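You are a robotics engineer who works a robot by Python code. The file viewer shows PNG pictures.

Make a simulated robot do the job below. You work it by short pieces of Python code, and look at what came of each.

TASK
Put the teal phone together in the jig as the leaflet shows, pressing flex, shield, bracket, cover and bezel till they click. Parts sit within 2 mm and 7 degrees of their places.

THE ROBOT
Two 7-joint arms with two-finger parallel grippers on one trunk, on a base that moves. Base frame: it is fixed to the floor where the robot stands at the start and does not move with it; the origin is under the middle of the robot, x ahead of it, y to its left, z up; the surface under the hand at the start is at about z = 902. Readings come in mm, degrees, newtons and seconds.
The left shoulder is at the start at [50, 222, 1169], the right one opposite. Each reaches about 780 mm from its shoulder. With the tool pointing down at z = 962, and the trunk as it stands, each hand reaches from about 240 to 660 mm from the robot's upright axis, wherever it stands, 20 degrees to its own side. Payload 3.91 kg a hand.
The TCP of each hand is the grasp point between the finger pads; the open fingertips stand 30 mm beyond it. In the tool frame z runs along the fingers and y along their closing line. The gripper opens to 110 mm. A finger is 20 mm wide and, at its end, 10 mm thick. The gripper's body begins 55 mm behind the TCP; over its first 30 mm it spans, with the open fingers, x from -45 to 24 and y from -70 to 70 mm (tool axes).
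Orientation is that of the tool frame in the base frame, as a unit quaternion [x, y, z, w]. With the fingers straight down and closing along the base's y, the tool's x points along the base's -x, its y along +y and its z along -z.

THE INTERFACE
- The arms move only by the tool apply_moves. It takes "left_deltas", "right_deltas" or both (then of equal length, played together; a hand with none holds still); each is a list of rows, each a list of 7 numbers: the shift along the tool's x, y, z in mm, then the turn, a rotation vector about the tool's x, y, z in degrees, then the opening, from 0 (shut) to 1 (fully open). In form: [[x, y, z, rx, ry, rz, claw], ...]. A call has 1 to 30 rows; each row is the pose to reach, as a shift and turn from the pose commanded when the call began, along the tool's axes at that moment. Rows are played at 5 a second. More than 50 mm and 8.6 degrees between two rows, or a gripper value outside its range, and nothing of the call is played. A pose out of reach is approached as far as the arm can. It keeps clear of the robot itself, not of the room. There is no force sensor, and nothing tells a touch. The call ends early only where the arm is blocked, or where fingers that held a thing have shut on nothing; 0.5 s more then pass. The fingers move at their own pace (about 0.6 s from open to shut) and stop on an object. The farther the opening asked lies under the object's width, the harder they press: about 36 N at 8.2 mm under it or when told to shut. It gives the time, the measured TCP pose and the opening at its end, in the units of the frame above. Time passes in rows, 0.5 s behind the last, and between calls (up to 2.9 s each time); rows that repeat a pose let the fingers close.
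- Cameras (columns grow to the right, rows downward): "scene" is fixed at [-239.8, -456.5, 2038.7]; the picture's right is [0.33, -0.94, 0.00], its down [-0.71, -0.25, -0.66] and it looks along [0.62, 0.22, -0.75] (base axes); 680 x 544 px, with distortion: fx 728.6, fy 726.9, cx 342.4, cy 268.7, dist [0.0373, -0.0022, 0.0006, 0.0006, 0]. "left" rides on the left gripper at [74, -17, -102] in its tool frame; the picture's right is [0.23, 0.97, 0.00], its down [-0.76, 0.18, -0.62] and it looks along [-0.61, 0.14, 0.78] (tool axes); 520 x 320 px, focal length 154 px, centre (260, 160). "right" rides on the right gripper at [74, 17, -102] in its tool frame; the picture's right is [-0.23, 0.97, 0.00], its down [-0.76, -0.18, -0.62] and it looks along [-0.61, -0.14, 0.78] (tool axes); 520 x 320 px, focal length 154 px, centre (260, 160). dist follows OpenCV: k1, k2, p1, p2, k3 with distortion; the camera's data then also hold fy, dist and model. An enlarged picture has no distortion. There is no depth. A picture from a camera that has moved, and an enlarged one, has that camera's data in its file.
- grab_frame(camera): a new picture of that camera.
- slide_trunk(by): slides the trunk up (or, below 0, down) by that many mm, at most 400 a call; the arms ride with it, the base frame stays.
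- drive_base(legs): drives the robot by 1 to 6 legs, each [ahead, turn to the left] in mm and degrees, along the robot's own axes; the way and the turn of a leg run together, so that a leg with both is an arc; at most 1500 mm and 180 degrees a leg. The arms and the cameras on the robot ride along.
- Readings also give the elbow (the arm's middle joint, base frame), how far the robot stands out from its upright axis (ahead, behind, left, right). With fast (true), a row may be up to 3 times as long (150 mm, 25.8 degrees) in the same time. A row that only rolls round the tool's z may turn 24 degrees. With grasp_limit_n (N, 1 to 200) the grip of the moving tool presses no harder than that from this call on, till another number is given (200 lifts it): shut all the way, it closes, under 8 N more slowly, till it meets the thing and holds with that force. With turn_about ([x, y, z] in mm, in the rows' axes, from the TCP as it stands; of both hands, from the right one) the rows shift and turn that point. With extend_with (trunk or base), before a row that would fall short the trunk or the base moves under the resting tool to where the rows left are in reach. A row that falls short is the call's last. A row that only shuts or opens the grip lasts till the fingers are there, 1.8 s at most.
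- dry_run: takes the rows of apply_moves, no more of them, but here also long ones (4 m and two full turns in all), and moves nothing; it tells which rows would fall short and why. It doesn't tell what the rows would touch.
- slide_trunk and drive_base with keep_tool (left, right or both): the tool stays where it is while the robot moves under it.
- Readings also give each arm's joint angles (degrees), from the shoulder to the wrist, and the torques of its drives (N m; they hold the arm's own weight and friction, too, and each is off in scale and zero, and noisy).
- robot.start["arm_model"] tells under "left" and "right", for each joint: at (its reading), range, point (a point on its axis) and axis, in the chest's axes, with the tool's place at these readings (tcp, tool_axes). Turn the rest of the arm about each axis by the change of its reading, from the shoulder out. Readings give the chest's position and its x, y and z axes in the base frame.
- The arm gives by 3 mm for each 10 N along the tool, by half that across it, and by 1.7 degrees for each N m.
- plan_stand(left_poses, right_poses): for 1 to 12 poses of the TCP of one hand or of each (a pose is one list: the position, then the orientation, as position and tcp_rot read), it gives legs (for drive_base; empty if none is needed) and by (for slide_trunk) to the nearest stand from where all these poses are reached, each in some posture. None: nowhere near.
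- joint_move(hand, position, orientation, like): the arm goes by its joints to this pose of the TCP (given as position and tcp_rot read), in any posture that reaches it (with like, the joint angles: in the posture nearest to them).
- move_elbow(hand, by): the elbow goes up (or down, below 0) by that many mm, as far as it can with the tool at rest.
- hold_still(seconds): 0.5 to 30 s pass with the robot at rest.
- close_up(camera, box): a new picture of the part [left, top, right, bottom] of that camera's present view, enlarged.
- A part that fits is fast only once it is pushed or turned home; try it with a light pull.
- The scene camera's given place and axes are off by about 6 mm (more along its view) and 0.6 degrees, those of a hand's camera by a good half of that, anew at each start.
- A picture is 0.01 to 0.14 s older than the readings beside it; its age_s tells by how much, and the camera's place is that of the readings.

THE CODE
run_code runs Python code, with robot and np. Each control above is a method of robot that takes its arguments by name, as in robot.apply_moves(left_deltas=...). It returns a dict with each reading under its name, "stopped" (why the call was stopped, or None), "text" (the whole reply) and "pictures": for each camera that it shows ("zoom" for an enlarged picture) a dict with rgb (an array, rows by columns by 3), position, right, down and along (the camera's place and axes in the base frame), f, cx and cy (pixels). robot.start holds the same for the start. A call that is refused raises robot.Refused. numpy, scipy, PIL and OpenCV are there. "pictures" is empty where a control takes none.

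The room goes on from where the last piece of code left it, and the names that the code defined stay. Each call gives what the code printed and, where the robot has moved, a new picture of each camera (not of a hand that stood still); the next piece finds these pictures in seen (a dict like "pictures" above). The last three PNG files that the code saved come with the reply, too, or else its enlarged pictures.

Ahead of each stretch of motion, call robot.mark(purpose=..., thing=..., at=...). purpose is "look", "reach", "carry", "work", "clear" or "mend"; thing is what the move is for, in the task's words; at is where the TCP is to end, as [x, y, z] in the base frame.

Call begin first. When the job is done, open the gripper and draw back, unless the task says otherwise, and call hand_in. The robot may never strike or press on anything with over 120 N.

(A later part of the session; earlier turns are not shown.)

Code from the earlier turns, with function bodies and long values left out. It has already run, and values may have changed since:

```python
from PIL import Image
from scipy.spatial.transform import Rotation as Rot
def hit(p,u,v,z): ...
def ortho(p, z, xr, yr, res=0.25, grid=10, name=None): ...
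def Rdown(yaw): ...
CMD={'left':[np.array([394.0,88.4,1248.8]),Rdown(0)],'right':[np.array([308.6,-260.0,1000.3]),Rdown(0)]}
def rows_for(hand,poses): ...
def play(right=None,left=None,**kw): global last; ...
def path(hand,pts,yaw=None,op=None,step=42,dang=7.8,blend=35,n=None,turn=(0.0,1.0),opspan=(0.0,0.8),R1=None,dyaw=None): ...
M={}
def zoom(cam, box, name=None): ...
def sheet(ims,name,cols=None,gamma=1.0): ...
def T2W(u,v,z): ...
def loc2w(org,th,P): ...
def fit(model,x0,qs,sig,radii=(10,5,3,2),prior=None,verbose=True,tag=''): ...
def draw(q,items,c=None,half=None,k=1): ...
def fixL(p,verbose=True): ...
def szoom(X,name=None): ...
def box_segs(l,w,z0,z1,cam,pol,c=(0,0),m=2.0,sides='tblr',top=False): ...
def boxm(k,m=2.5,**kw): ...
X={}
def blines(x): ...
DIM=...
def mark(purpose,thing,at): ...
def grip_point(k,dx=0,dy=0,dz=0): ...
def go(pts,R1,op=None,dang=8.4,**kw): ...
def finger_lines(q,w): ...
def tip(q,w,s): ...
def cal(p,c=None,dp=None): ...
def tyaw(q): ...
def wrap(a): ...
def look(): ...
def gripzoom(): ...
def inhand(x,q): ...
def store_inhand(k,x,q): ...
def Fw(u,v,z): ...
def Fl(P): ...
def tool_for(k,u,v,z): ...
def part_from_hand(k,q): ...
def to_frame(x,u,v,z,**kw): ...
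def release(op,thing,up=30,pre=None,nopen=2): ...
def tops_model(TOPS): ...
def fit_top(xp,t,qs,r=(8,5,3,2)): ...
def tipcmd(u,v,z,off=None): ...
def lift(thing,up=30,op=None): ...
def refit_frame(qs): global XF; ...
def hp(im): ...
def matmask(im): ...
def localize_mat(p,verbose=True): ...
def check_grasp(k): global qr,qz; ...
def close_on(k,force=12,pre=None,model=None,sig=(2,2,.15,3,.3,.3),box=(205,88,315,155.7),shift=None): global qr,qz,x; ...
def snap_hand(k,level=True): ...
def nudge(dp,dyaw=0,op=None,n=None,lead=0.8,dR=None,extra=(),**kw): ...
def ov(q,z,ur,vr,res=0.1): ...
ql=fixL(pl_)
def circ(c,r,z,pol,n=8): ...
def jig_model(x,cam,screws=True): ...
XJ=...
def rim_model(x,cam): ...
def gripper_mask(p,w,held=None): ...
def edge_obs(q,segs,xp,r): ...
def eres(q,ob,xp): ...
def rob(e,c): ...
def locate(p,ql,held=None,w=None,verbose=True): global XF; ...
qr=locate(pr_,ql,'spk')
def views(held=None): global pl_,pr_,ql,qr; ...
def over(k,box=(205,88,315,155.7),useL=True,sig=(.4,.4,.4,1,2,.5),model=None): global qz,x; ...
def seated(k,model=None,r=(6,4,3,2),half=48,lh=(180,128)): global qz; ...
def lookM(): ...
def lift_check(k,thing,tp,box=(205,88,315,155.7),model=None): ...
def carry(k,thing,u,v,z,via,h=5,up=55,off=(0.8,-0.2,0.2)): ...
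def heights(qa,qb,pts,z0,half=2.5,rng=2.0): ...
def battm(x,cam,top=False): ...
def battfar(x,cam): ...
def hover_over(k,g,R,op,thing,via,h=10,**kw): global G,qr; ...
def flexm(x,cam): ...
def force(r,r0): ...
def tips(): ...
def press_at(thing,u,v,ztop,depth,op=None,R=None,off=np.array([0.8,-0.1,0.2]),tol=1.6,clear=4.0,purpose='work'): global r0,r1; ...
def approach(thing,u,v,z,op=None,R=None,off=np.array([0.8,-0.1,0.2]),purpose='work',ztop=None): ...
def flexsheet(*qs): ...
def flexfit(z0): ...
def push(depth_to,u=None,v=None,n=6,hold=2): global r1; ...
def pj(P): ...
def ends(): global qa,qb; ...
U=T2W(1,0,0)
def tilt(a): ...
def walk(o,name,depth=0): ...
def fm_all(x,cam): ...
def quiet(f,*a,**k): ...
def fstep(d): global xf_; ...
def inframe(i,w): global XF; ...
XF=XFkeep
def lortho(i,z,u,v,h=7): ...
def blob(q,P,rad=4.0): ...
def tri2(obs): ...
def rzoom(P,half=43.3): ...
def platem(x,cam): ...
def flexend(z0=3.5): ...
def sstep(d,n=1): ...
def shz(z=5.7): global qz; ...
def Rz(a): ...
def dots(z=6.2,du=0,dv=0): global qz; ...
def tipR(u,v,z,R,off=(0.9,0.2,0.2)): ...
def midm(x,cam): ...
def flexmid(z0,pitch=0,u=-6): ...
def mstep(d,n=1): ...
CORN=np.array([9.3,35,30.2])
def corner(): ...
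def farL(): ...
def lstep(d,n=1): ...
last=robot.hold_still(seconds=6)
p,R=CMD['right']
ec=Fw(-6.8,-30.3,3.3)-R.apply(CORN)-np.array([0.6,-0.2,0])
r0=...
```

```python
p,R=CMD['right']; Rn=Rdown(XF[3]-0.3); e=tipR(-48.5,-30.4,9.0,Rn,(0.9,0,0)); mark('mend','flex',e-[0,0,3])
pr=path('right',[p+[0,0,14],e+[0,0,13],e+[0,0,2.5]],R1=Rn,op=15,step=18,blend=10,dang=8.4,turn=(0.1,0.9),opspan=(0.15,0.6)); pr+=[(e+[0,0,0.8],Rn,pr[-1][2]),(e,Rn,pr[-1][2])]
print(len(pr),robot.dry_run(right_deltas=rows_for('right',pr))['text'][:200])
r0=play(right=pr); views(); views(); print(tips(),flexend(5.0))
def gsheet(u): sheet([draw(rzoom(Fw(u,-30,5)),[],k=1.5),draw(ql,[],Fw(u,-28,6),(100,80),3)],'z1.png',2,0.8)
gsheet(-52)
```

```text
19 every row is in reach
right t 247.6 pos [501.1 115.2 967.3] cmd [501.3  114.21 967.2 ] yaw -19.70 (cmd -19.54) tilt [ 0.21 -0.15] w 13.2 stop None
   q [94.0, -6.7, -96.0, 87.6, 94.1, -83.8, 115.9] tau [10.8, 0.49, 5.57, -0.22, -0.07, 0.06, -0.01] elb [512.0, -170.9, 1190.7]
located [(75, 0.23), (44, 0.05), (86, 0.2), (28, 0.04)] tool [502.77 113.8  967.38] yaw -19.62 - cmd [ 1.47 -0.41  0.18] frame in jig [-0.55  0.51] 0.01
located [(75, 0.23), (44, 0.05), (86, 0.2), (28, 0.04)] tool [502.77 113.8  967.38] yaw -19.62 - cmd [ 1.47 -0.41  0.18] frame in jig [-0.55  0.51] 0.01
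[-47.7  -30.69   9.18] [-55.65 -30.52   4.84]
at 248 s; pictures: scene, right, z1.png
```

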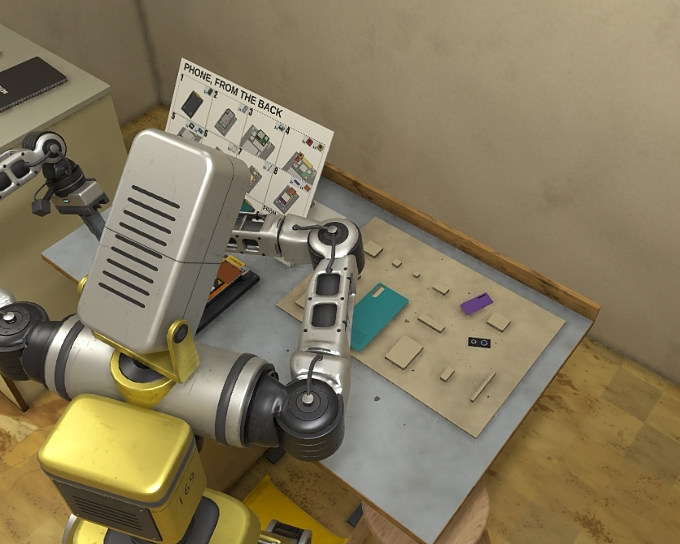

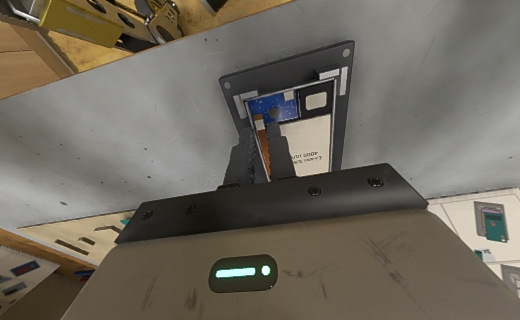

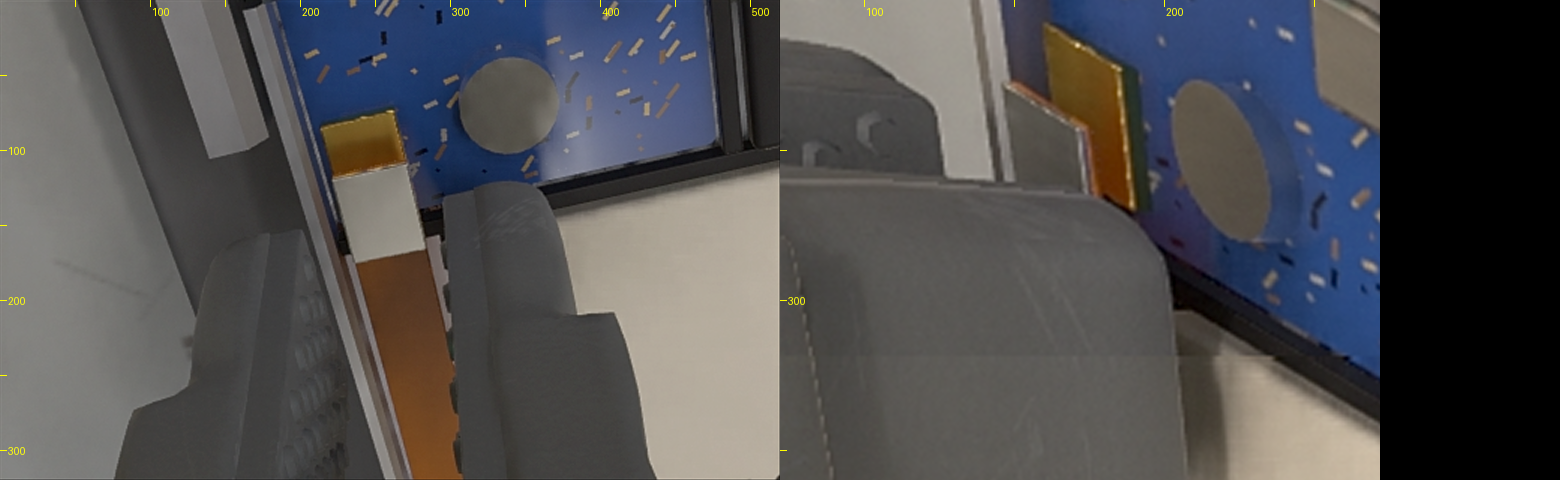

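```python
nudge(T2W(-3.3,0.15,-3.4),n=3); views(); views(); print(tips(),force(last,r0),flexend(5.0)); gsheet(-52)
```

```text
right t 248.6 pos [500.  116.5 964.7] cmd [498.23 115.44 963.8 ] yaw -19.70 (cmd -19.54) tilt [ 0.21 -0.15] w 13.2 stop None
   q [93.7, -7.0, -96.2, 87.8, 93.8, -83.6, 116.4] tau [10.65, 0.08, 5.83, 0.03, 0.04, 0.09, 0.05] elb [514.0, -172.0, 1187.6]
located [(75, 0.22), (43, 0.03), (89, 0.16), (22, 0.04)] tool [500.12 115.06 963.84] yaw -19.59 - cmd [ 1.89 -0.38  0.04] frame in jig [-0.57  0.55] 0.02
located [(75, 0.23), (43, 0.03), (89, 0.17), (22, 0.05)] tool [500.12 115.06 963.83] yaw -19.59 - cmd [ 1.89 -0.38  0.03] frame in jig [-0.57  0.55] 0.03
[-50.6  -30.4    5.63] [-0.9   0.37  0.27] [-55.68 -30.54   4.88]
at 249 s; pictures: scene, right, z1.png
```

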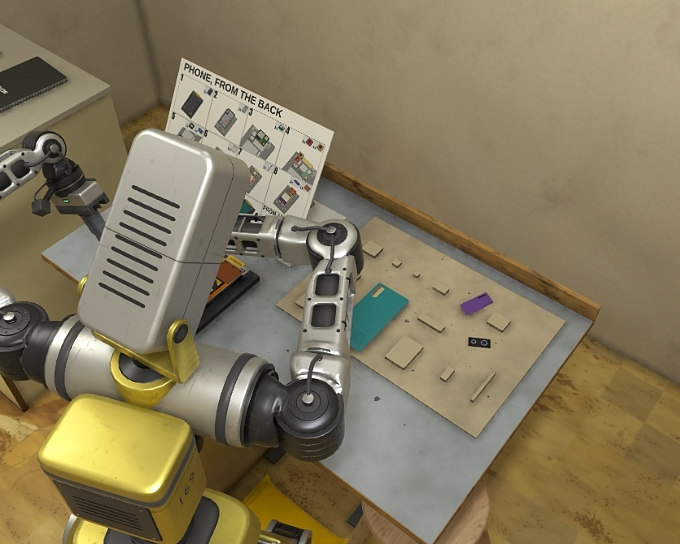

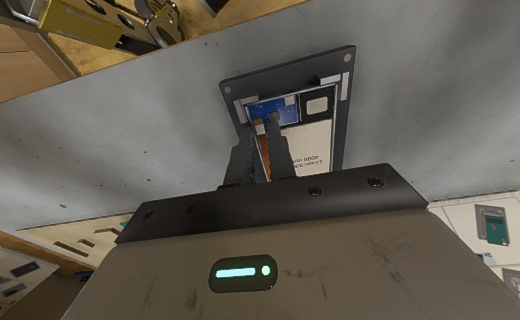

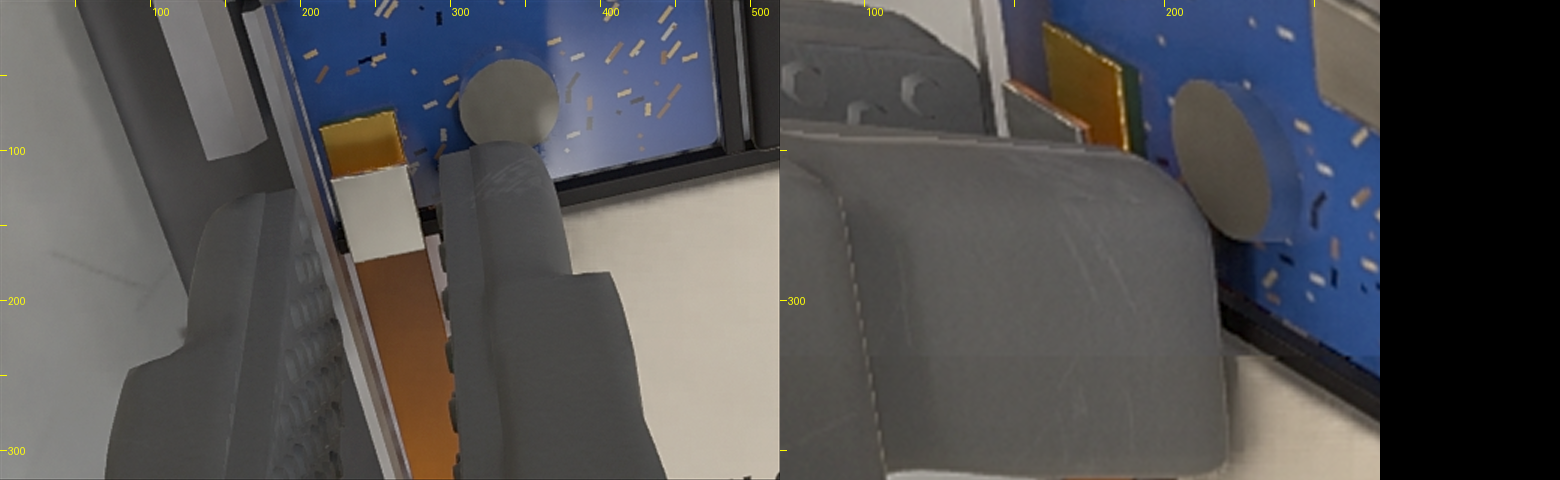

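```python
p,R=CMD['right']; V=T2W(0,1,0)
play(right=[(p,R,0)]*2,grasp_limit_n=10); views(); print(tips(),flexend(5.0))
PIV=Fw(38,-30.5,3.0); P_g,R_g=p.copy(),R
def piv(a,s=0,dz=0):
    Q=Rot.from_rotvec(V*a,degrees=True); return PIV+Q.apply(P_g-PIV)-Rot.from_rotvec(V*(a+1.3),degrees=True).apply(U)*s+[0,0,dz],Q*R_g,0
if last['right_gripper_width']>6:
    mark('mend','flex',piv(3.0,17)[0]); play(right=[piv(0.8,0.3,0.5),piv(1.9,1.2,0.8),piv(2.8,2.5,0.9)]); views(); views(); print(tips(),force(last,r0),flexmid(6.3,4.1))
sheet([draw(rzoom(Fw(-52,-30,8)),[],k=1.5),draw(ql,[],Fw(-10,-25,5),(190,290),0.9)],'z1.png',2,0.8)
```

```text
right t 249.6 pos [499.8 116.5 964.8] cmd [498.23 115.44 963.8 ] yaw -19.70 (cmd -19.54) tilt [ 0.21 -0.15] w 7.4 stop None
   q [93.7, -7.0, -96.2, 87.8, 93.8, -83.6, 116.4] tau [11.03, 0.64, 5.65, -0.28, -0.04, 0.01, 0.02] elb [514.0, -172.0, 1187.6]
located [(75, 0.22), (36, 0.04), (88, 0.19), (24, 0.05)] tool [499.55 115.24 963.89] yaw -19.57 - cmd [ 1.32 -0.2   0.09] frame in jig [-0.56  0.57] 0.03
[-51.23 -30.44   5.69] [-55.71 -30.62   4.59]
right t 250.6 pos [498.2 116.  968.9] cmd [497.48 115.7  969.27] yaw -19.70 (cmd -19.54) tilt [-2.29  0.86] w 7.4 stop None
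   q [93.0, -6.2, -94.9, 87.3, 95.5, -83.8, 114.9] tau [11.36, 0.68, 5.87, 0.24, 0.17, 0.04, 0.07] elb [514.2, -175.4, 1183.7]
located [(75, 0.2), (35, 0.05), (88, 0.21), (20, 0.03)] tool [498.93 115.26 967.81] yaw -19.57 - cmd [ 1.45 -0.43 -1.46] frame in jig [-0.58  0.56] 0.03
located [(75, 0.19), (35, 0.04), (87, 0.21), (22, 0.04)] tool [498.94 115.27 967.8 ] yaw -19.57 - cmd [ 1.46 -0.43 -1.47] frame in jig [-0.58  0.56] 0.03
[-53.23 -30.56   9.63] [-0.96 -1.56  2.24] [-30.82   5.76  -0.95   3.83]
at 251 s; pictures: scene, right, z1.png
```

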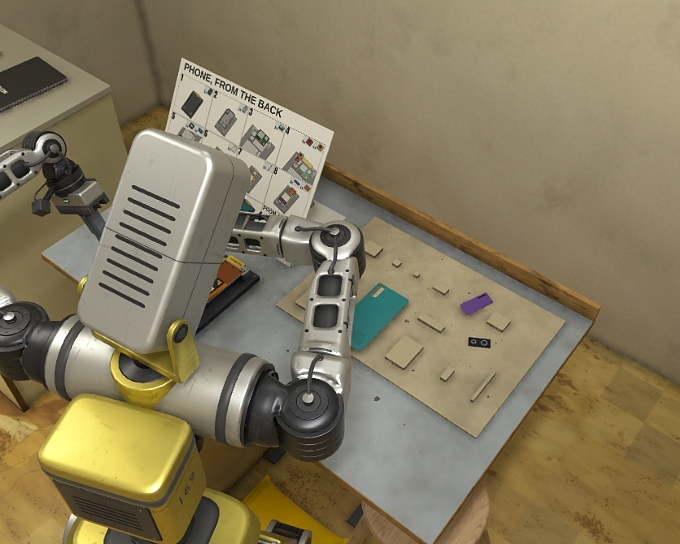

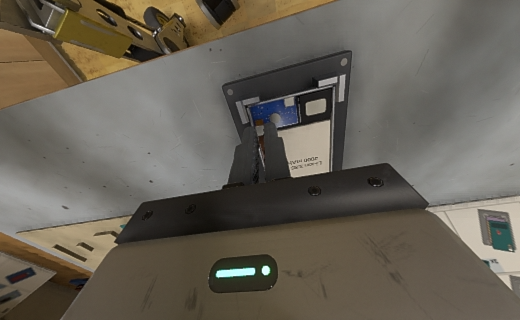

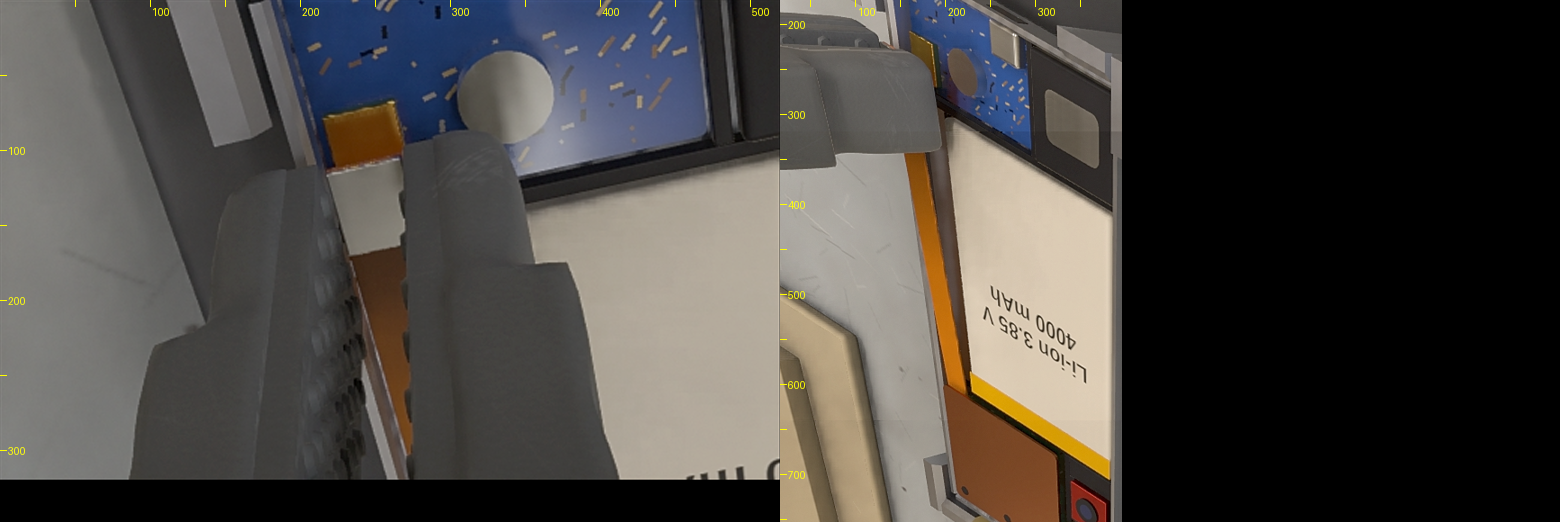

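```python
play(right=[piv(2.8,s,0.7) for s in (4.5,8,12,15.5,17.5)]); views(); views(); print(tips(),force(last,r0),flexmid(6.8,3.8,-22)); dots(5.3)
sheet([draw(rzoom(Fw(-66,-30,10)),[],k=1.5),draw(ql,[],Fw(-10,-25,5),(190,290),0.9)],'z1.png',2,0.8)
```

```text
right t 251.8 pos [484.7 120.9 970.4] cmd [483.36 120.63 970.14] yaw -19.69 (cmd -19.54) tilt [-2.76  0.83] w 0.2 stop stopped in row 5 (right hand): the held thing left the tool; the commanded pose is now the measured one
   q [93.1, -7.3, -94.4, 88.1, 95.9, -84.2, 116.9] tau [11.11, 1.01, 5.82, 0.15, 0.08, -0.04, 0.04] elb [510.9, -169.8, 1182.9]
clock: 251.8
left_position: [562.4, 341.6, 1014.9]
left_tcp_rot: [0.094, 0.972, -0.215, -0.022]
left_gripper_width: 4.7
left_joint angles: [89.6, 73.0, -86.3, 93.0, -65.1, 90.5, -172.6]
left_joint torques: [10.88, -0.07, 6.38, 0.31, 0.44, -0.04, 0.04]
left_elbow: [298.9, 488.8, 1169.2]
right_position: [484.7, 120.9, 970.4]
right_tcp_rot: [0.171, 0.985, 0.003, -0.025]
right_gripper_width: 0.2
right_joint angles: [93.1, -7.3, -94.4, 88.1, 95.9, -84.2, 116.9]
right_joint torques: [11.11, 1.01, 5.82, 0.15, 0.08, -0.04, 0.04]
right_elbow: [510.9, -169.8, 1182.9]
right joints allow a turn about the tool's z of: [50.0, -280.0]
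trunk travel left (down, up): [-411.0, 72.0]
robot x, y, heading: [164.5, -16.4, 2.6]
stands out: [480.0, 293.0, 558.0, 293.0]
chest position: [163.5, -19.3, 1168.7]
chest axes: [[0.9991, 0.0417, 0.0001], [-0.0417, 0.9991, 0.0], [-0.0001, 0.0, 1.0]]
stopped in row 5 (right hand): the held thing left the tool; the commanded pose is now the measured one
located [(66, 0.16), (32, 0.07), (91, 0.23), (26, 0.03)] tool [485.88 119.78 969.44] yaw -19.56 - cmd [ 2.53 -0.85 -0.7 ] frame in jig [-0.58  0.56] 0.03
located [(66, 0.15), (33, 0.06), (91, 0.22), (26, 0.03)] tool [485.88 119.78 969.44] yaw -19.56 - cmd [ 2.53 -0.85 -0.7 ] frame in jig [-0.58  0.55] 0.03
[-67.24 -30.75  11.27] [-0.52 -1.89  1.8 ] [-30.07   5.87  -0.08   3.55]
dot [76.29  7.24  4.11] 0.27
dot -10.8 R None L [ 74.41 -11.04   5.3 ]
dot [ 72.7  -28.91   6.95] 0.17
at 252 s; pictures: scene, right, z1.png
```

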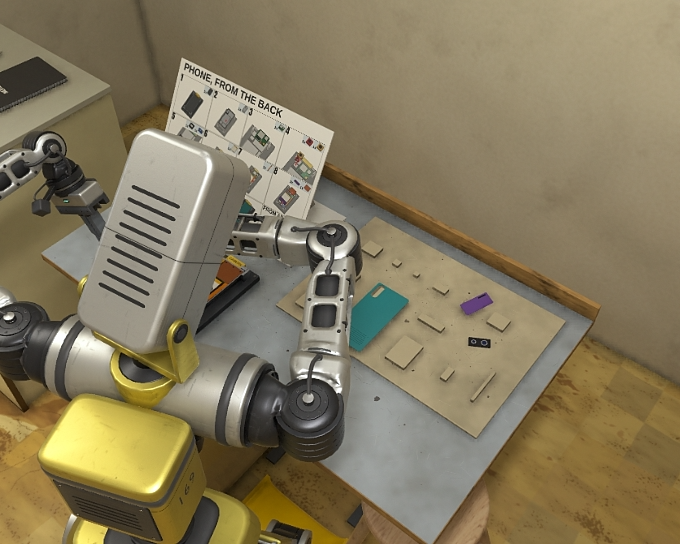

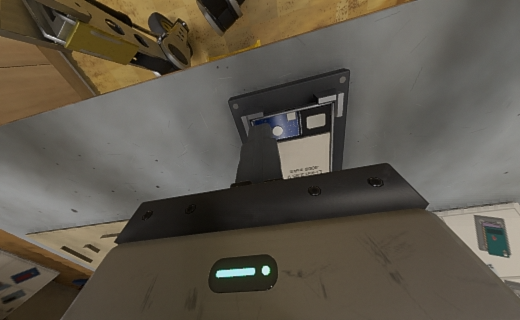

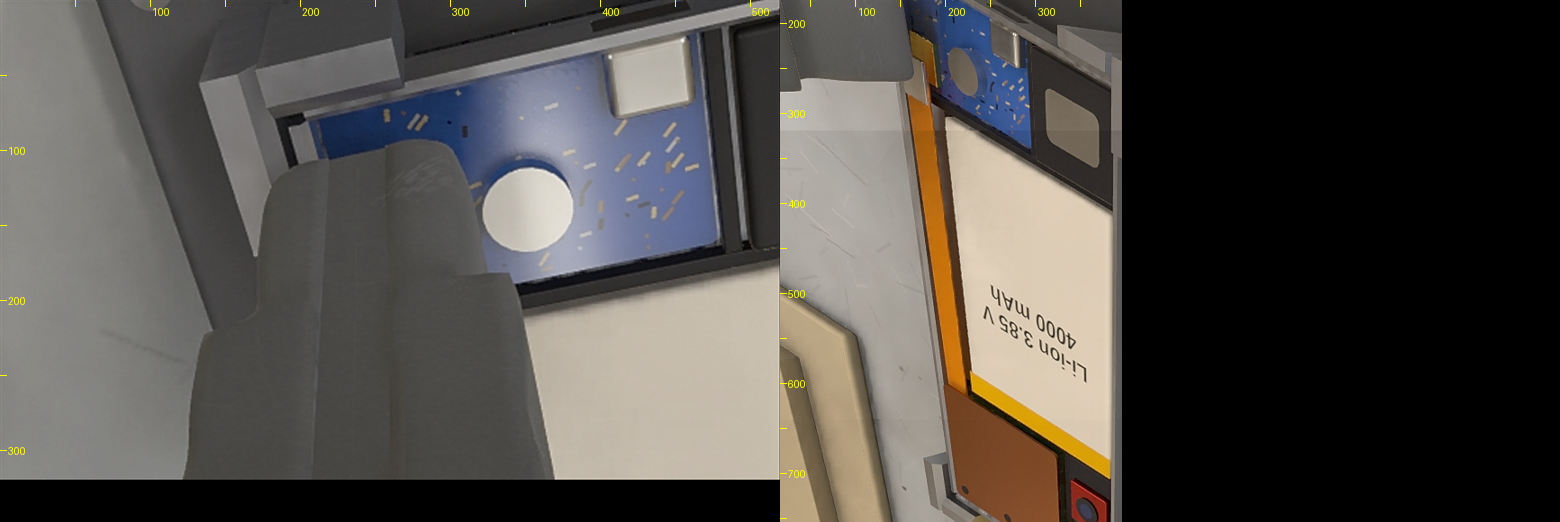

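```python
CMD['right']=[np.array(last['right_position'],float),Rot.from_quat(last['right_tcp_rot'])]
li=[k for k in M if k[0]=='l' and k[1:].isdigit()]; print(li[-12:])
qs=[fixL(M[k],False) for k in (li[-10],li[-5],li[-3],li[-1])]
for q in qs:
    print([np.round(Fl(hit(q,*blob(q,Fw(74.5,v,5.2)),XF[2]+5.2))[:2],2).tolist() for v in (9,-11,-31)])
x=fit(platem,[*Fw(-55.5,-30.5,4.9),XF[3]-0.3,0,1.3],[ql],[1,1,.1,.3,.2,.1],(8,5,3,2),verbose=False); print(Fl(x[:3]))
x=fit(platem,[*Fw(-55.5,-30.5,4.9),XF[3]-0.3,0,1.3],[qs[0]],[1,1,.1,.3,.2,.1],(8,5,3,2),verbose=False); print(Fl(x[:3]))
sheet([draw(q,[],Fw(-50,-29,4),(45,60),4) for q in qs]+[draw(q,[],Fw(32,-29,4),(45,60),4) for q in qs],'z1.png',4,0.7)
pa=zoom('scene',[190,240,270,304]); sheet([pa['rgb']],'z2.png',1,0.7)
```

```text
['l372', 'l374', 'l376', 'l378', 'l380', 'l382', 'l384', 'l386', 'l388', 'l390', 'l392', 'l394']
[[74.42, 8.93], [74.49, -11.13], [74.56, -31.2]]
[[74.55, 8.93], [74.56, -11.12], [74.65, -31.21]]
[[74.48, 8.9], [74.51, -11.15], [74.62, -31.27]]
[[74.5, 8.88], [74.54, -11.18], [74.64, -31.27]]
[-55.63 -30.36   4.89]
[-55.58 -31.01   4.9 ]
at 252 s; pictures: z1.png, z2.png
```

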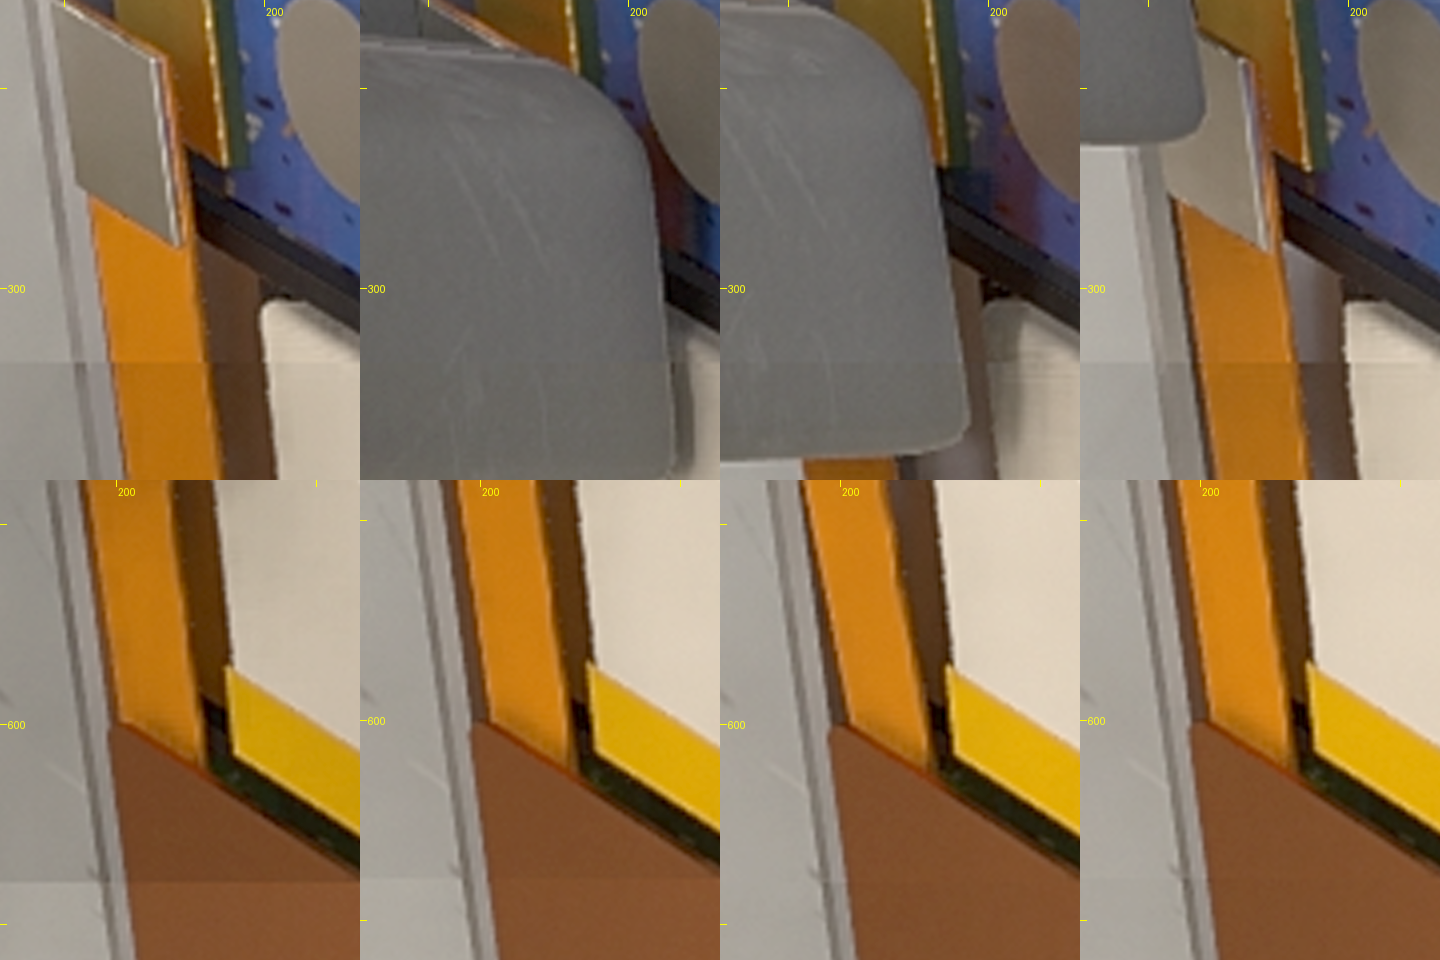

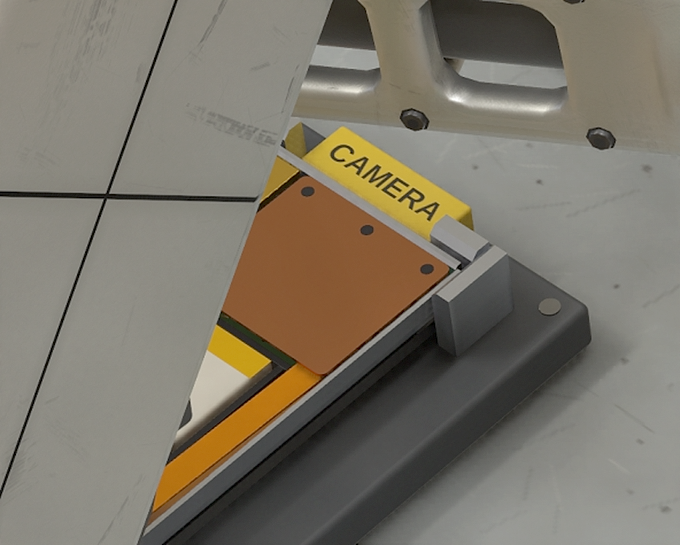

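```python
XFkeep=XF.copy(); rows=[]
for i,w,z_ in ((383,13.2,6.1),(385,7.4,6.1),(389,7.4,10.3)):
    a,b=inframe(i,w); rows.append(ortho(a,z_,(-68,-42),(-42,-19),0.05,2))
XF=XFkeep; sheet(rows,'z1.png',3,0.7)
```

```text
at 252 s; pictures: z1.png
```

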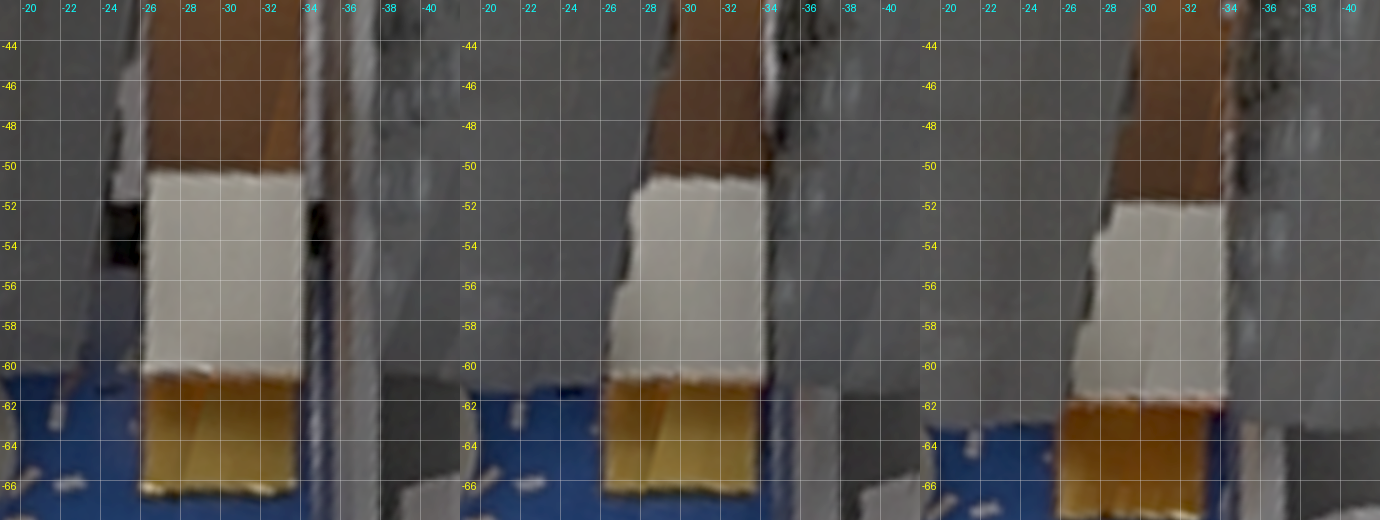

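```python
def mainm(x,cam):
    S_=[]
    for (cu,cv,l,w,h,pol) in ((7,8.5,25,25,2.6,(0.7,-0.3,0.3)),(12,-14.5,15,13,2.6,(0.7,-0.3,0.3))):
        sd=''.join(s for s,ok in (('t',cam[0]<cu+l/2),('b',cam[0]>cu-l/2),('l',cam[1]<cv+w/2),('r',cam[1]>cv-w/2)) if ok)
        S_+=box_segs(l,w,h,h,cam,pol,c=(cu,cv),m=1.5,top=True)
    return S_
def bluem(x,cam):
    return box_segs(10,8,2.5,2.5,cam,(0.6,0.2,-0.8),c=(6.5,-15.5),m=1,top=True,sides='b')+box_segs(7.5,8,4.0,4.0,cam,(0.7,0.2,-0.6),c=(-8.7,14.5),m=1.5,top=True,sides='tlr')
XFkeep=XF.copy()
for i,w in ((79,60),(90,14),(96,16),(102,16),(110,16),(114,109),(124,107.5),(150,110),(156,93),(164,93),(166,110),(176,107.6),(188,110),(216,91.5),(224,96),(228,12.7),(240,12.4)):
    try:
        XF=XFkeep.copy(); XF[:2]=loc2w(XJ,XJ[3],np.array([0.25,0.3,0]))[:2] if False else XJ[:2]+T2W(0.25,0.3,0)[:2]
        a,b=inframe(i,w)
        xm_=fit(mainm,[56.5,-11,0,0,0,0],[a,b],[1,1,0,2,0,0],(6,4,3,2),verbose=False)
        xb_=fit(bluem,[-65.5,-15,0,0,0,0],[a,b],[1,1,0,2,0,0],(6,4,3,2),verbose=False)
        xx=fit(flexm,[-6.3,-30.4,4.15,0.3,0,0,*DIM['flex']],[a,b],[1,1,.1,2,0.1,.1,0,0,0],(8,5,3,2),verbose=False) if i not in (79,124,176) else np.zeros(6)
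        th=np.radians(xm_[3]); pm=xm_[:2]+[-62.5+19.5*th,-19.5-62.5*th]; tb=np.radians(xb_[3]); pb=xb_[:2]+[59.5+15.5*tb,-15.5+59.5*tb]
        print(i,'flex',xx[[0,1,3]],'| main',xm_[[0,1,3]],'->',pm,'| blue',xb_[[0,1,3]],'->',pb)
    except Exception as e: print(i,repr(e))
XF=XFkeep
```

```text
79 flex [0. 0. 0.] | main [ 55.8  -10.55   0.01] -> [ -6.7  -30.06] | blue [-65.52 -14.81  -0.61] -> [ -6.18 -30.95]
90 flex [ -6.45 -29.93   0.43] | main [ 55.72 -10.53   0.21] -> [ -6.71 -30.26] | blue [-65.47 -15.05  -0.83] -> [ -6.19 -31.41]
96 flex [ -6.37 -30.1    0.46] | main [ 55.67 -10.58   0.17] -> [ -6.77 -30.26] | blue [-65.46 -15.07  -0.81] -> [ -6.18 -31.41]
102 flex [ -6.33 -29.54   0.84] | main [ 56.16 -10.5    0.07] -> [ -6.32 -30.08] | blue [-65.47 -15.07  -0.8 ] -> [ -6.19 -31.4 ]
110 flex [ -6.01 -29.87   0.99] | main [ 56.18 -10.49   0.3 ] -> [ -6.22 -30.32] | blue [-65.48 -15.08  -0.79] -> [ -6.19 -31.4 ]
114 flex [ -5.93 -29.88   0.96] | main [ 56.23 -10.4    0.35] -> [ -6.15 -30.28] | blue [-65.56 -14.55  -0.12] -> [ -6.09 -30.17]
124 flex [0. 0. 0.] | main [ 56.3  -10.46   0.27] -> [ -6.1  -30.25] | blue [-65.46 -14.64   0.  ] -> [ -5.96 -30.13]
150 flex [ -6.12 -30.28  -0.18] | main [ 56.04 -10.98   0.28] -> [ -6.36 -30.79] | blue [-65.54 -14.6   -0.53] -> [ -6.18 -30.66]
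156 flex [ -6.08 -30.13  -0.09] | main [ 56.24 -10.85   0.12] -> [ -6.22 -30.48] | blue [-65.42 -14.52  -0.21] -> [ -5.97 -30.23]
164 flex [ -6.51 -30.41  -0.18] | main [ 56.24 -10.93   0.23] -> [ -6.18 -30.68] | blue [-65.4  -14.42   0.13] -> [ -5.86 -29.78]
166 flex [ -6.54 -30.43  -0.18] | main [ 56.26 -10.93   0.33] -> [ -6.12 -30.79] | blue [-65.47 -14.47  -0.38] -> [ -6.07 -30.37]
176 flex [0. 0. 0.] | main [ 55.71 -10.93  -0.24] -> [ -6.87 -30.17] | blue [-65.46 -14.43  -0.56] -> [ -6.11 -30.51]
188 flex [ -6.82 -30.83  -0.5 ] | main [ 56.24 -12.21   1.03] -> [ -5.91 -32.83] | blue [-66.02 -14.39   0.06] -> [ -6.5  -29.83]
216 flex [ -6.89 -31.7    0.08] | main [ 55.59 -11.17   0.61] -> [ -6.7  -31.34] | blue [-66.07 -14.65  -0.27] -> [ -6.65 -30.42]
224 flex [ -6.92 -31.22  -0.06] | main [ 55.61 -11.19   0.65] -> [ -6.67 -31.4 ] | blue [-66.03 -14.68  -0.25] -> [ -6.6  -30.44]
228 flex [ -7.   -31.32   0.03] | main [ 55.55 -11.29   0.6 ] -> [ -6.75 -31.44] | blue [-65.97 -15.1   -0.64] -> [ -6.65 -31.27]
240 flex [ -6.03 -30.39   0.37] | main [ 56.18 -10.89   0.25] -> [ -6.24 -30.66] | blue [-65.94 -15.09  -0.66] -> [ -6.61 -31.27]
at 252 s; pictures: none, as the robot has not moved
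```

```python
ps=robot.grab_frame(camera='scene')['pictures']['scene']
Image.fromarray(ps['rgb']).resize((1360,1088),Image.LANCZOS).save('z0.png')
zs={k:cal(szoom(X[k][:3])) for k in ('purple','cover','bezel')}
print(zs['purple']['rgb'].shape)
sheet([draw(zs[k],[],k=1.15) for k in ('purple','cover','bezel')]+[draw(zs['purple'],[(X['purple'],blines(X['purple']),(255,255,0,130))],k=1.15)],'z1.png',cols=2,gamma=0.8)
pr=robot.grab_frame(camera='right')['pictures']['right'];pl=robot.grab_frame(camera='left')['pictures']['left']
sheet([np.array(Image.fromarray(p['rgb']).resize((780,480),Image.LANCZOS)) for p in (pl,pr)],'z2.png')
```

```text
(545, 680, 3)
at 252 s; pictures: z0.png, z1.png, z2.png
```

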